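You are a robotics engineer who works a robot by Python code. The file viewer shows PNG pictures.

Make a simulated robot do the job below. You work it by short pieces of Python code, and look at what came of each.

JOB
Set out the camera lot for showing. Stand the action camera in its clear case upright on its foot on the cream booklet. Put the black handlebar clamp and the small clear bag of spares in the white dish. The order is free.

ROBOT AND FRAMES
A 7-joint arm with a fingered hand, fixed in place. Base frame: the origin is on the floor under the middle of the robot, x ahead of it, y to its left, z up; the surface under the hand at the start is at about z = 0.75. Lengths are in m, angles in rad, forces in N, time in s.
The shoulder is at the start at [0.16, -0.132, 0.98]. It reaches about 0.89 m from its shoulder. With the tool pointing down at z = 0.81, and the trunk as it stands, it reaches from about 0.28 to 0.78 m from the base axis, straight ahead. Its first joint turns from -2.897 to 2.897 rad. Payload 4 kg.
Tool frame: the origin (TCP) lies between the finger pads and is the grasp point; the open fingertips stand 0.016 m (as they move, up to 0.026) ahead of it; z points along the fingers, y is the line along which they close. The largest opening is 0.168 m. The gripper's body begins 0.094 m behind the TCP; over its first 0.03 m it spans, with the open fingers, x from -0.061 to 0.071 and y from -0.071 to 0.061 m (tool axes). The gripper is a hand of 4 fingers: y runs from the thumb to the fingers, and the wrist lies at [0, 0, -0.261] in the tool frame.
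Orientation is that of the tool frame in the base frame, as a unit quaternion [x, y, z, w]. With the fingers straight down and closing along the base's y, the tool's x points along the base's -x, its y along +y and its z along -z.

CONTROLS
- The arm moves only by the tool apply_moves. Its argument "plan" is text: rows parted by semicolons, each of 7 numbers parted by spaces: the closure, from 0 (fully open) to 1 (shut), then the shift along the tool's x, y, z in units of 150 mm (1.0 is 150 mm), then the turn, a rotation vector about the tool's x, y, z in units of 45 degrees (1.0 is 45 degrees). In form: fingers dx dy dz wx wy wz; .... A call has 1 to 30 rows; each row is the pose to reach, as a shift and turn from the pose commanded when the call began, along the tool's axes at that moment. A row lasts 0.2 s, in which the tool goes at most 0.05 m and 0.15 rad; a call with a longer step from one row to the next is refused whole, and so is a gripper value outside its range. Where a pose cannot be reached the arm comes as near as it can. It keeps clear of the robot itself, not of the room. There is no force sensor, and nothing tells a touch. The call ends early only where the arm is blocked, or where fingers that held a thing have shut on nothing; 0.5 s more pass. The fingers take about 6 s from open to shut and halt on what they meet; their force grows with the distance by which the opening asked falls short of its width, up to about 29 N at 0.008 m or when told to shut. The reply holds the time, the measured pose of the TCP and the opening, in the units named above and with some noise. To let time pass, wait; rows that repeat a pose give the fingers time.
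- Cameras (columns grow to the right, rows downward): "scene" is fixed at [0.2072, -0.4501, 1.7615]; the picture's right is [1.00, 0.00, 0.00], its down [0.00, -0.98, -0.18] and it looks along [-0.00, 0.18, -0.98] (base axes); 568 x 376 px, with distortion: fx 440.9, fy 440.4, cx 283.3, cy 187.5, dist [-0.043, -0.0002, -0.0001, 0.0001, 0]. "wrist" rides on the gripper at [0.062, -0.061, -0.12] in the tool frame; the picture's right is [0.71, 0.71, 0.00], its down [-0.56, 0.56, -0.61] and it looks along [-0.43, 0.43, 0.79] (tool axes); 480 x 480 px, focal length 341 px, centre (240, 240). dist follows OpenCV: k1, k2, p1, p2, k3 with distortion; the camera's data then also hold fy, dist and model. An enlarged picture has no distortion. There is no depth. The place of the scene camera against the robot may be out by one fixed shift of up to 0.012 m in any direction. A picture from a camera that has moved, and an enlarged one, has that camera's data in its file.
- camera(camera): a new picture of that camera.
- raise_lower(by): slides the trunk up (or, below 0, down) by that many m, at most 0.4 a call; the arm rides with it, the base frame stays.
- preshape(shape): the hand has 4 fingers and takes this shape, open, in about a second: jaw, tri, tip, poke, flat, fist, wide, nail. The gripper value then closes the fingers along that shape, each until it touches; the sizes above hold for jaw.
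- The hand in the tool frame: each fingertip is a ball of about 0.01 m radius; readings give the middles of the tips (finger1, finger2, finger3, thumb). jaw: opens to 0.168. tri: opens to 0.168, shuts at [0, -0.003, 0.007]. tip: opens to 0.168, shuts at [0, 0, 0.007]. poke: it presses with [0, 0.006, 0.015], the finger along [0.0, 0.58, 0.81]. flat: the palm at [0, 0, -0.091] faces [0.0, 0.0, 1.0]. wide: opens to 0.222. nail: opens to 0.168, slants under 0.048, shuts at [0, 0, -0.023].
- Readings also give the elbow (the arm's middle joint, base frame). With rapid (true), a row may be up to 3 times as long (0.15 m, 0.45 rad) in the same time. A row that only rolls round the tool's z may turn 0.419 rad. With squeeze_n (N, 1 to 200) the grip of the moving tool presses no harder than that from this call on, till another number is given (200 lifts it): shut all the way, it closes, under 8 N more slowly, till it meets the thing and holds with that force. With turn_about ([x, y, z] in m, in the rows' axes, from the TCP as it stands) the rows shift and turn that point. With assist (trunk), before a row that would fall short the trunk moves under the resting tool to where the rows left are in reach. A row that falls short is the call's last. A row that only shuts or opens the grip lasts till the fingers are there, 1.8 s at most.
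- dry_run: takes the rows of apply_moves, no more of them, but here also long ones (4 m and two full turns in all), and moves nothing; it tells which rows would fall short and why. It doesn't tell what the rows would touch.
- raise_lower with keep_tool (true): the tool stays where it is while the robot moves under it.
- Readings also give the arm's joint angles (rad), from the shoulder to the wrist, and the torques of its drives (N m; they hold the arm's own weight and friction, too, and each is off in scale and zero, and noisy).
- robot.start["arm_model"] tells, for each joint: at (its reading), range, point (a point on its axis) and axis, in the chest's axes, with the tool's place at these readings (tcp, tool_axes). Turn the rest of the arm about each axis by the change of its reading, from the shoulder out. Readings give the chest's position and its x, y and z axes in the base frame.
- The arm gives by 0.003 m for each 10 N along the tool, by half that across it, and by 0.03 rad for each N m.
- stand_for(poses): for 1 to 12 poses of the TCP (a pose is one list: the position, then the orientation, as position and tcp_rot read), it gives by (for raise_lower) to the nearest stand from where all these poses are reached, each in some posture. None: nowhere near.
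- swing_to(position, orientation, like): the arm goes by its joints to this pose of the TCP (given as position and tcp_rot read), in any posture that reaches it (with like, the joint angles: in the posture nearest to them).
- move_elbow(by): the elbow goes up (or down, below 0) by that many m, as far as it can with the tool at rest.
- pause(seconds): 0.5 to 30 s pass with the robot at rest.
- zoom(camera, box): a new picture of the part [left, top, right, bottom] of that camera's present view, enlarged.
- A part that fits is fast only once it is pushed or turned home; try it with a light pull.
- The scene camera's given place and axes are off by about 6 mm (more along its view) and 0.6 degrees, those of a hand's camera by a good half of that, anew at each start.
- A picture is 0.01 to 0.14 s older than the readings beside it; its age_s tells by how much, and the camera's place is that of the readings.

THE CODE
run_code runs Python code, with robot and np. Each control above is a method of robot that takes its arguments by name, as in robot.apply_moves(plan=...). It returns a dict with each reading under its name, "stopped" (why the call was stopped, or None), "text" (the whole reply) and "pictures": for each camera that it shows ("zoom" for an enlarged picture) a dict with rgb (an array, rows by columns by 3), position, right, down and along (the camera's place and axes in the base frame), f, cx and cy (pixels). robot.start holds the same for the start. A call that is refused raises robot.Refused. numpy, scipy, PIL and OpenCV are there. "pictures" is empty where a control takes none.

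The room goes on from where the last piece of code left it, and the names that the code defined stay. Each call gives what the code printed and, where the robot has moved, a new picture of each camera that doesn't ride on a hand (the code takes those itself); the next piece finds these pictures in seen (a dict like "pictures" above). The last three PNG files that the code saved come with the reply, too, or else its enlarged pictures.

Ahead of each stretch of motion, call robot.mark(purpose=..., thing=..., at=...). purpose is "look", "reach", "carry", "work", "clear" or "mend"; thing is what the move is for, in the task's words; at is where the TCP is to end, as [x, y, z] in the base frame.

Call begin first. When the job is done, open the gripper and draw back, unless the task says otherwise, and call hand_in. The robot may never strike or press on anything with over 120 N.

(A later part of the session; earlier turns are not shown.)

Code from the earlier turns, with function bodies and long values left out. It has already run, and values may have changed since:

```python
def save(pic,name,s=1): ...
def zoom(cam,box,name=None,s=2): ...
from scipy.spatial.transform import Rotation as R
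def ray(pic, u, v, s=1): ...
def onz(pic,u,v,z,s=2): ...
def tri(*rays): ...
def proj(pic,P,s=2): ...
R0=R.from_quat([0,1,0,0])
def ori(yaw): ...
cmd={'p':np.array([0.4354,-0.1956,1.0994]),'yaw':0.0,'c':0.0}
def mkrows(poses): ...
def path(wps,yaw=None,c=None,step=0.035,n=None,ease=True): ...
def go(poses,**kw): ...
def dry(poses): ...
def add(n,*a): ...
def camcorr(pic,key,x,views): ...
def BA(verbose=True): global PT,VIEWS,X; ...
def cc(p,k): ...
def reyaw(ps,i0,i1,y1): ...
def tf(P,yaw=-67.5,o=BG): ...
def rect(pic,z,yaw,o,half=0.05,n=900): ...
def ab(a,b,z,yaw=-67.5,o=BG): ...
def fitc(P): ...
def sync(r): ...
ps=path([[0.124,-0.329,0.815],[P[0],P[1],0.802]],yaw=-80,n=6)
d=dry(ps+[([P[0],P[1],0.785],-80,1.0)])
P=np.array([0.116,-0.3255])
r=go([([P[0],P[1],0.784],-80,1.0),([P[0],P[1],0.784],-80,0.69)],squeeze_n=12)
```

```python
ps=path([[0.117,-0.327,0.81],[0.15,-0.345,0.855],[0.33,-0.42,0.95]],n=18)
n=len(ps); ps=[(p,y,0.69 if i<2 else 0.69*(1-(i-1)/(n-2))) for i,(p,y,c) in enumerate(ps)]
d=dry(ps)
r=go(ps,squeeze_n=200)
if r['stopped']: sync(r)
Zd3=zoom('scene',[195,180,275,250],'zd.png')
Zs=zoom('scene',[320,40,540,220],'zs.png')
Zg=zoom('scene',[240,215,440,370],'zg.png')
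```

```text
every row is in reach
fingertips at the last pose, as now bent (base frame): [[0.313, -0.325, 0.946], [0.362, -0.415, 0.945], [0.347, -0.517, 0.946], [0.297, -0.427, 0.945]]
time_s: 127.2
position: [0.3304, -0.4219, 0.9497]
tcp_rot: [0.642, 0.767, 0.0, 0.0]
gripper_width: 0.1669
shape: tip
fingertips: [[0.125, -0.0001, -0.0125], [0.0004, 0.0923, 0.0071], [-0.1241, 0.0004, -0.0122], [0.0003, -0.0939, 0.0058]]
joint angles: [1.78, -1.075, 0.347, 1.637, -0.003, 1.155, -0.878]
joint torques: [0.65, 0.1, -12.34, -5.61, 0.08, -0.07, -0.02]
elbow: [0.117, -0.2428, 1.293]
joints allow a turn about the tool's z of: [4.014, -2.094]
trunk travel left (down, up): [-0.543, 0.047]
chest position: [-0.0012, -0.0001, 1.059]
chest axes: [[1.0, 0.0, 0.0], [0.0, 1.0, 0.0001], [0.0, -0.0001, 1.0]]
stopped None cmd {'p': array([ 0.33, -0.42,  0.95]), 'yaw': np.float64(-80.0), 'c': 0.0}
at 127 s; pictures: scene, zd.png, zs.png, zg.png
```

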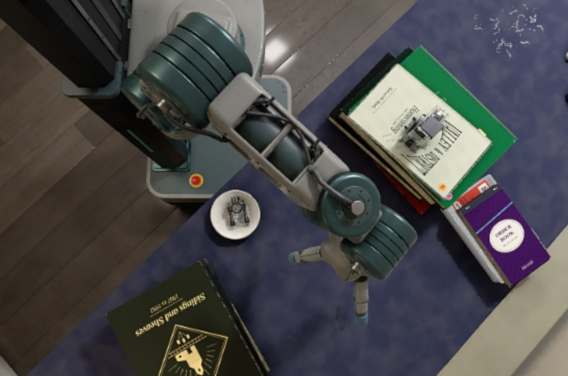

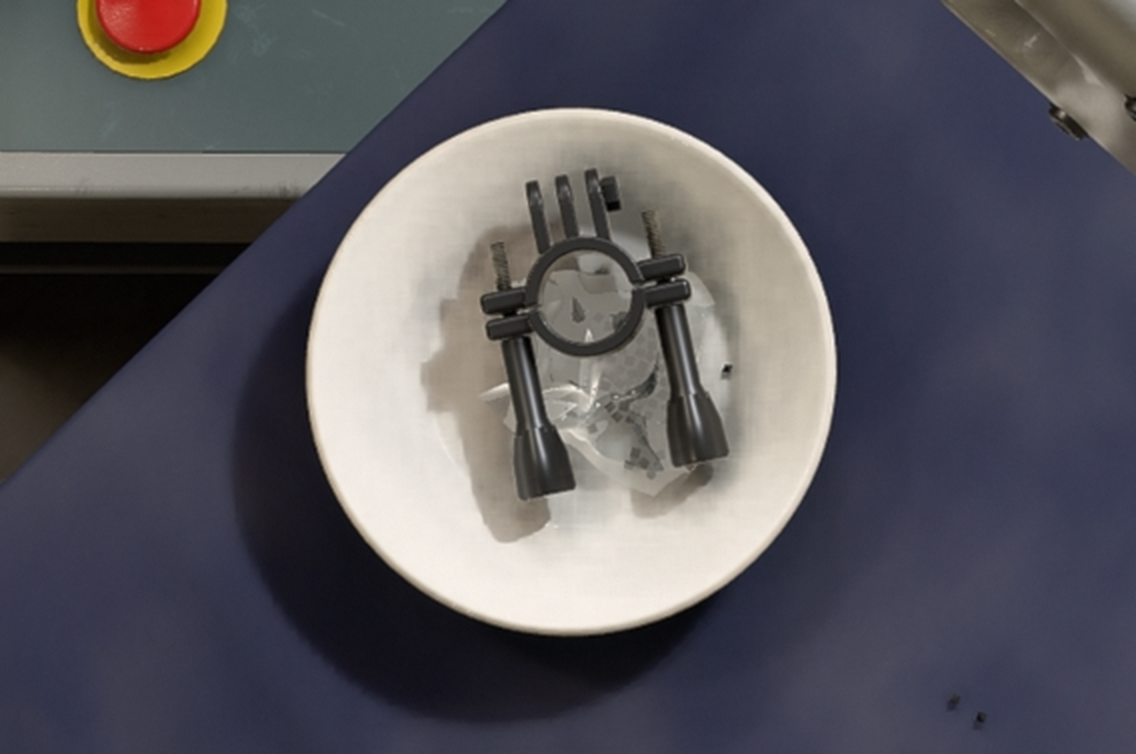

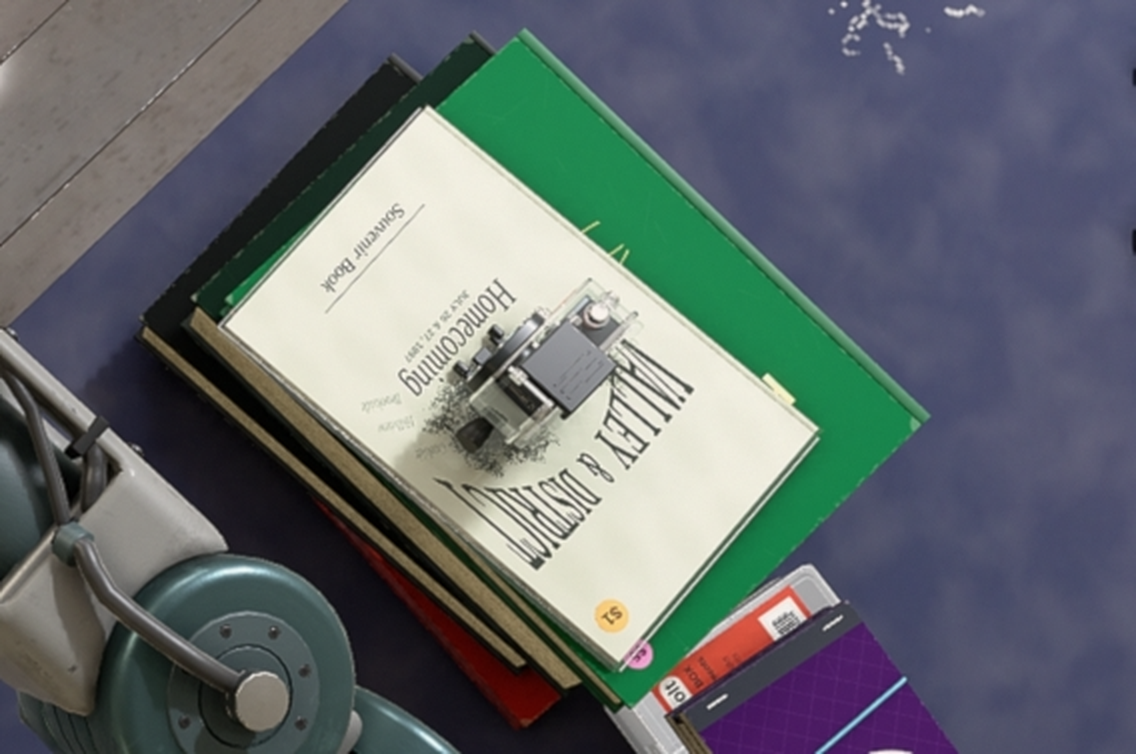

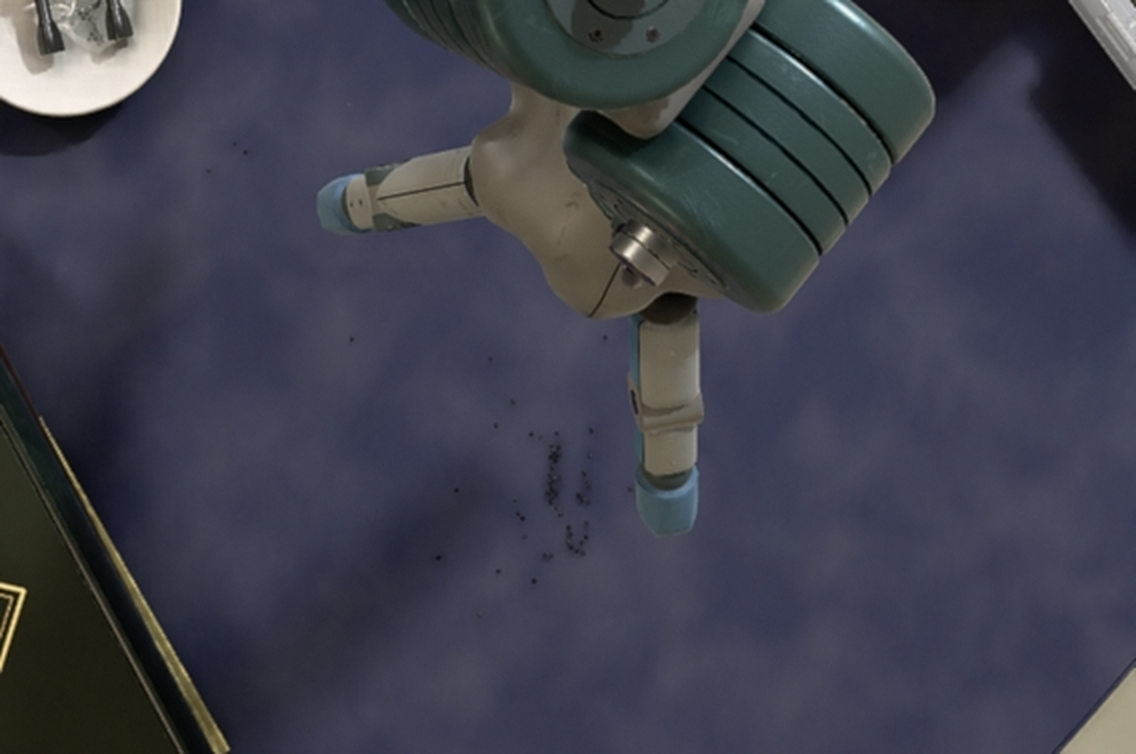

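Request:
hand_in()

```text
Handed in.
```

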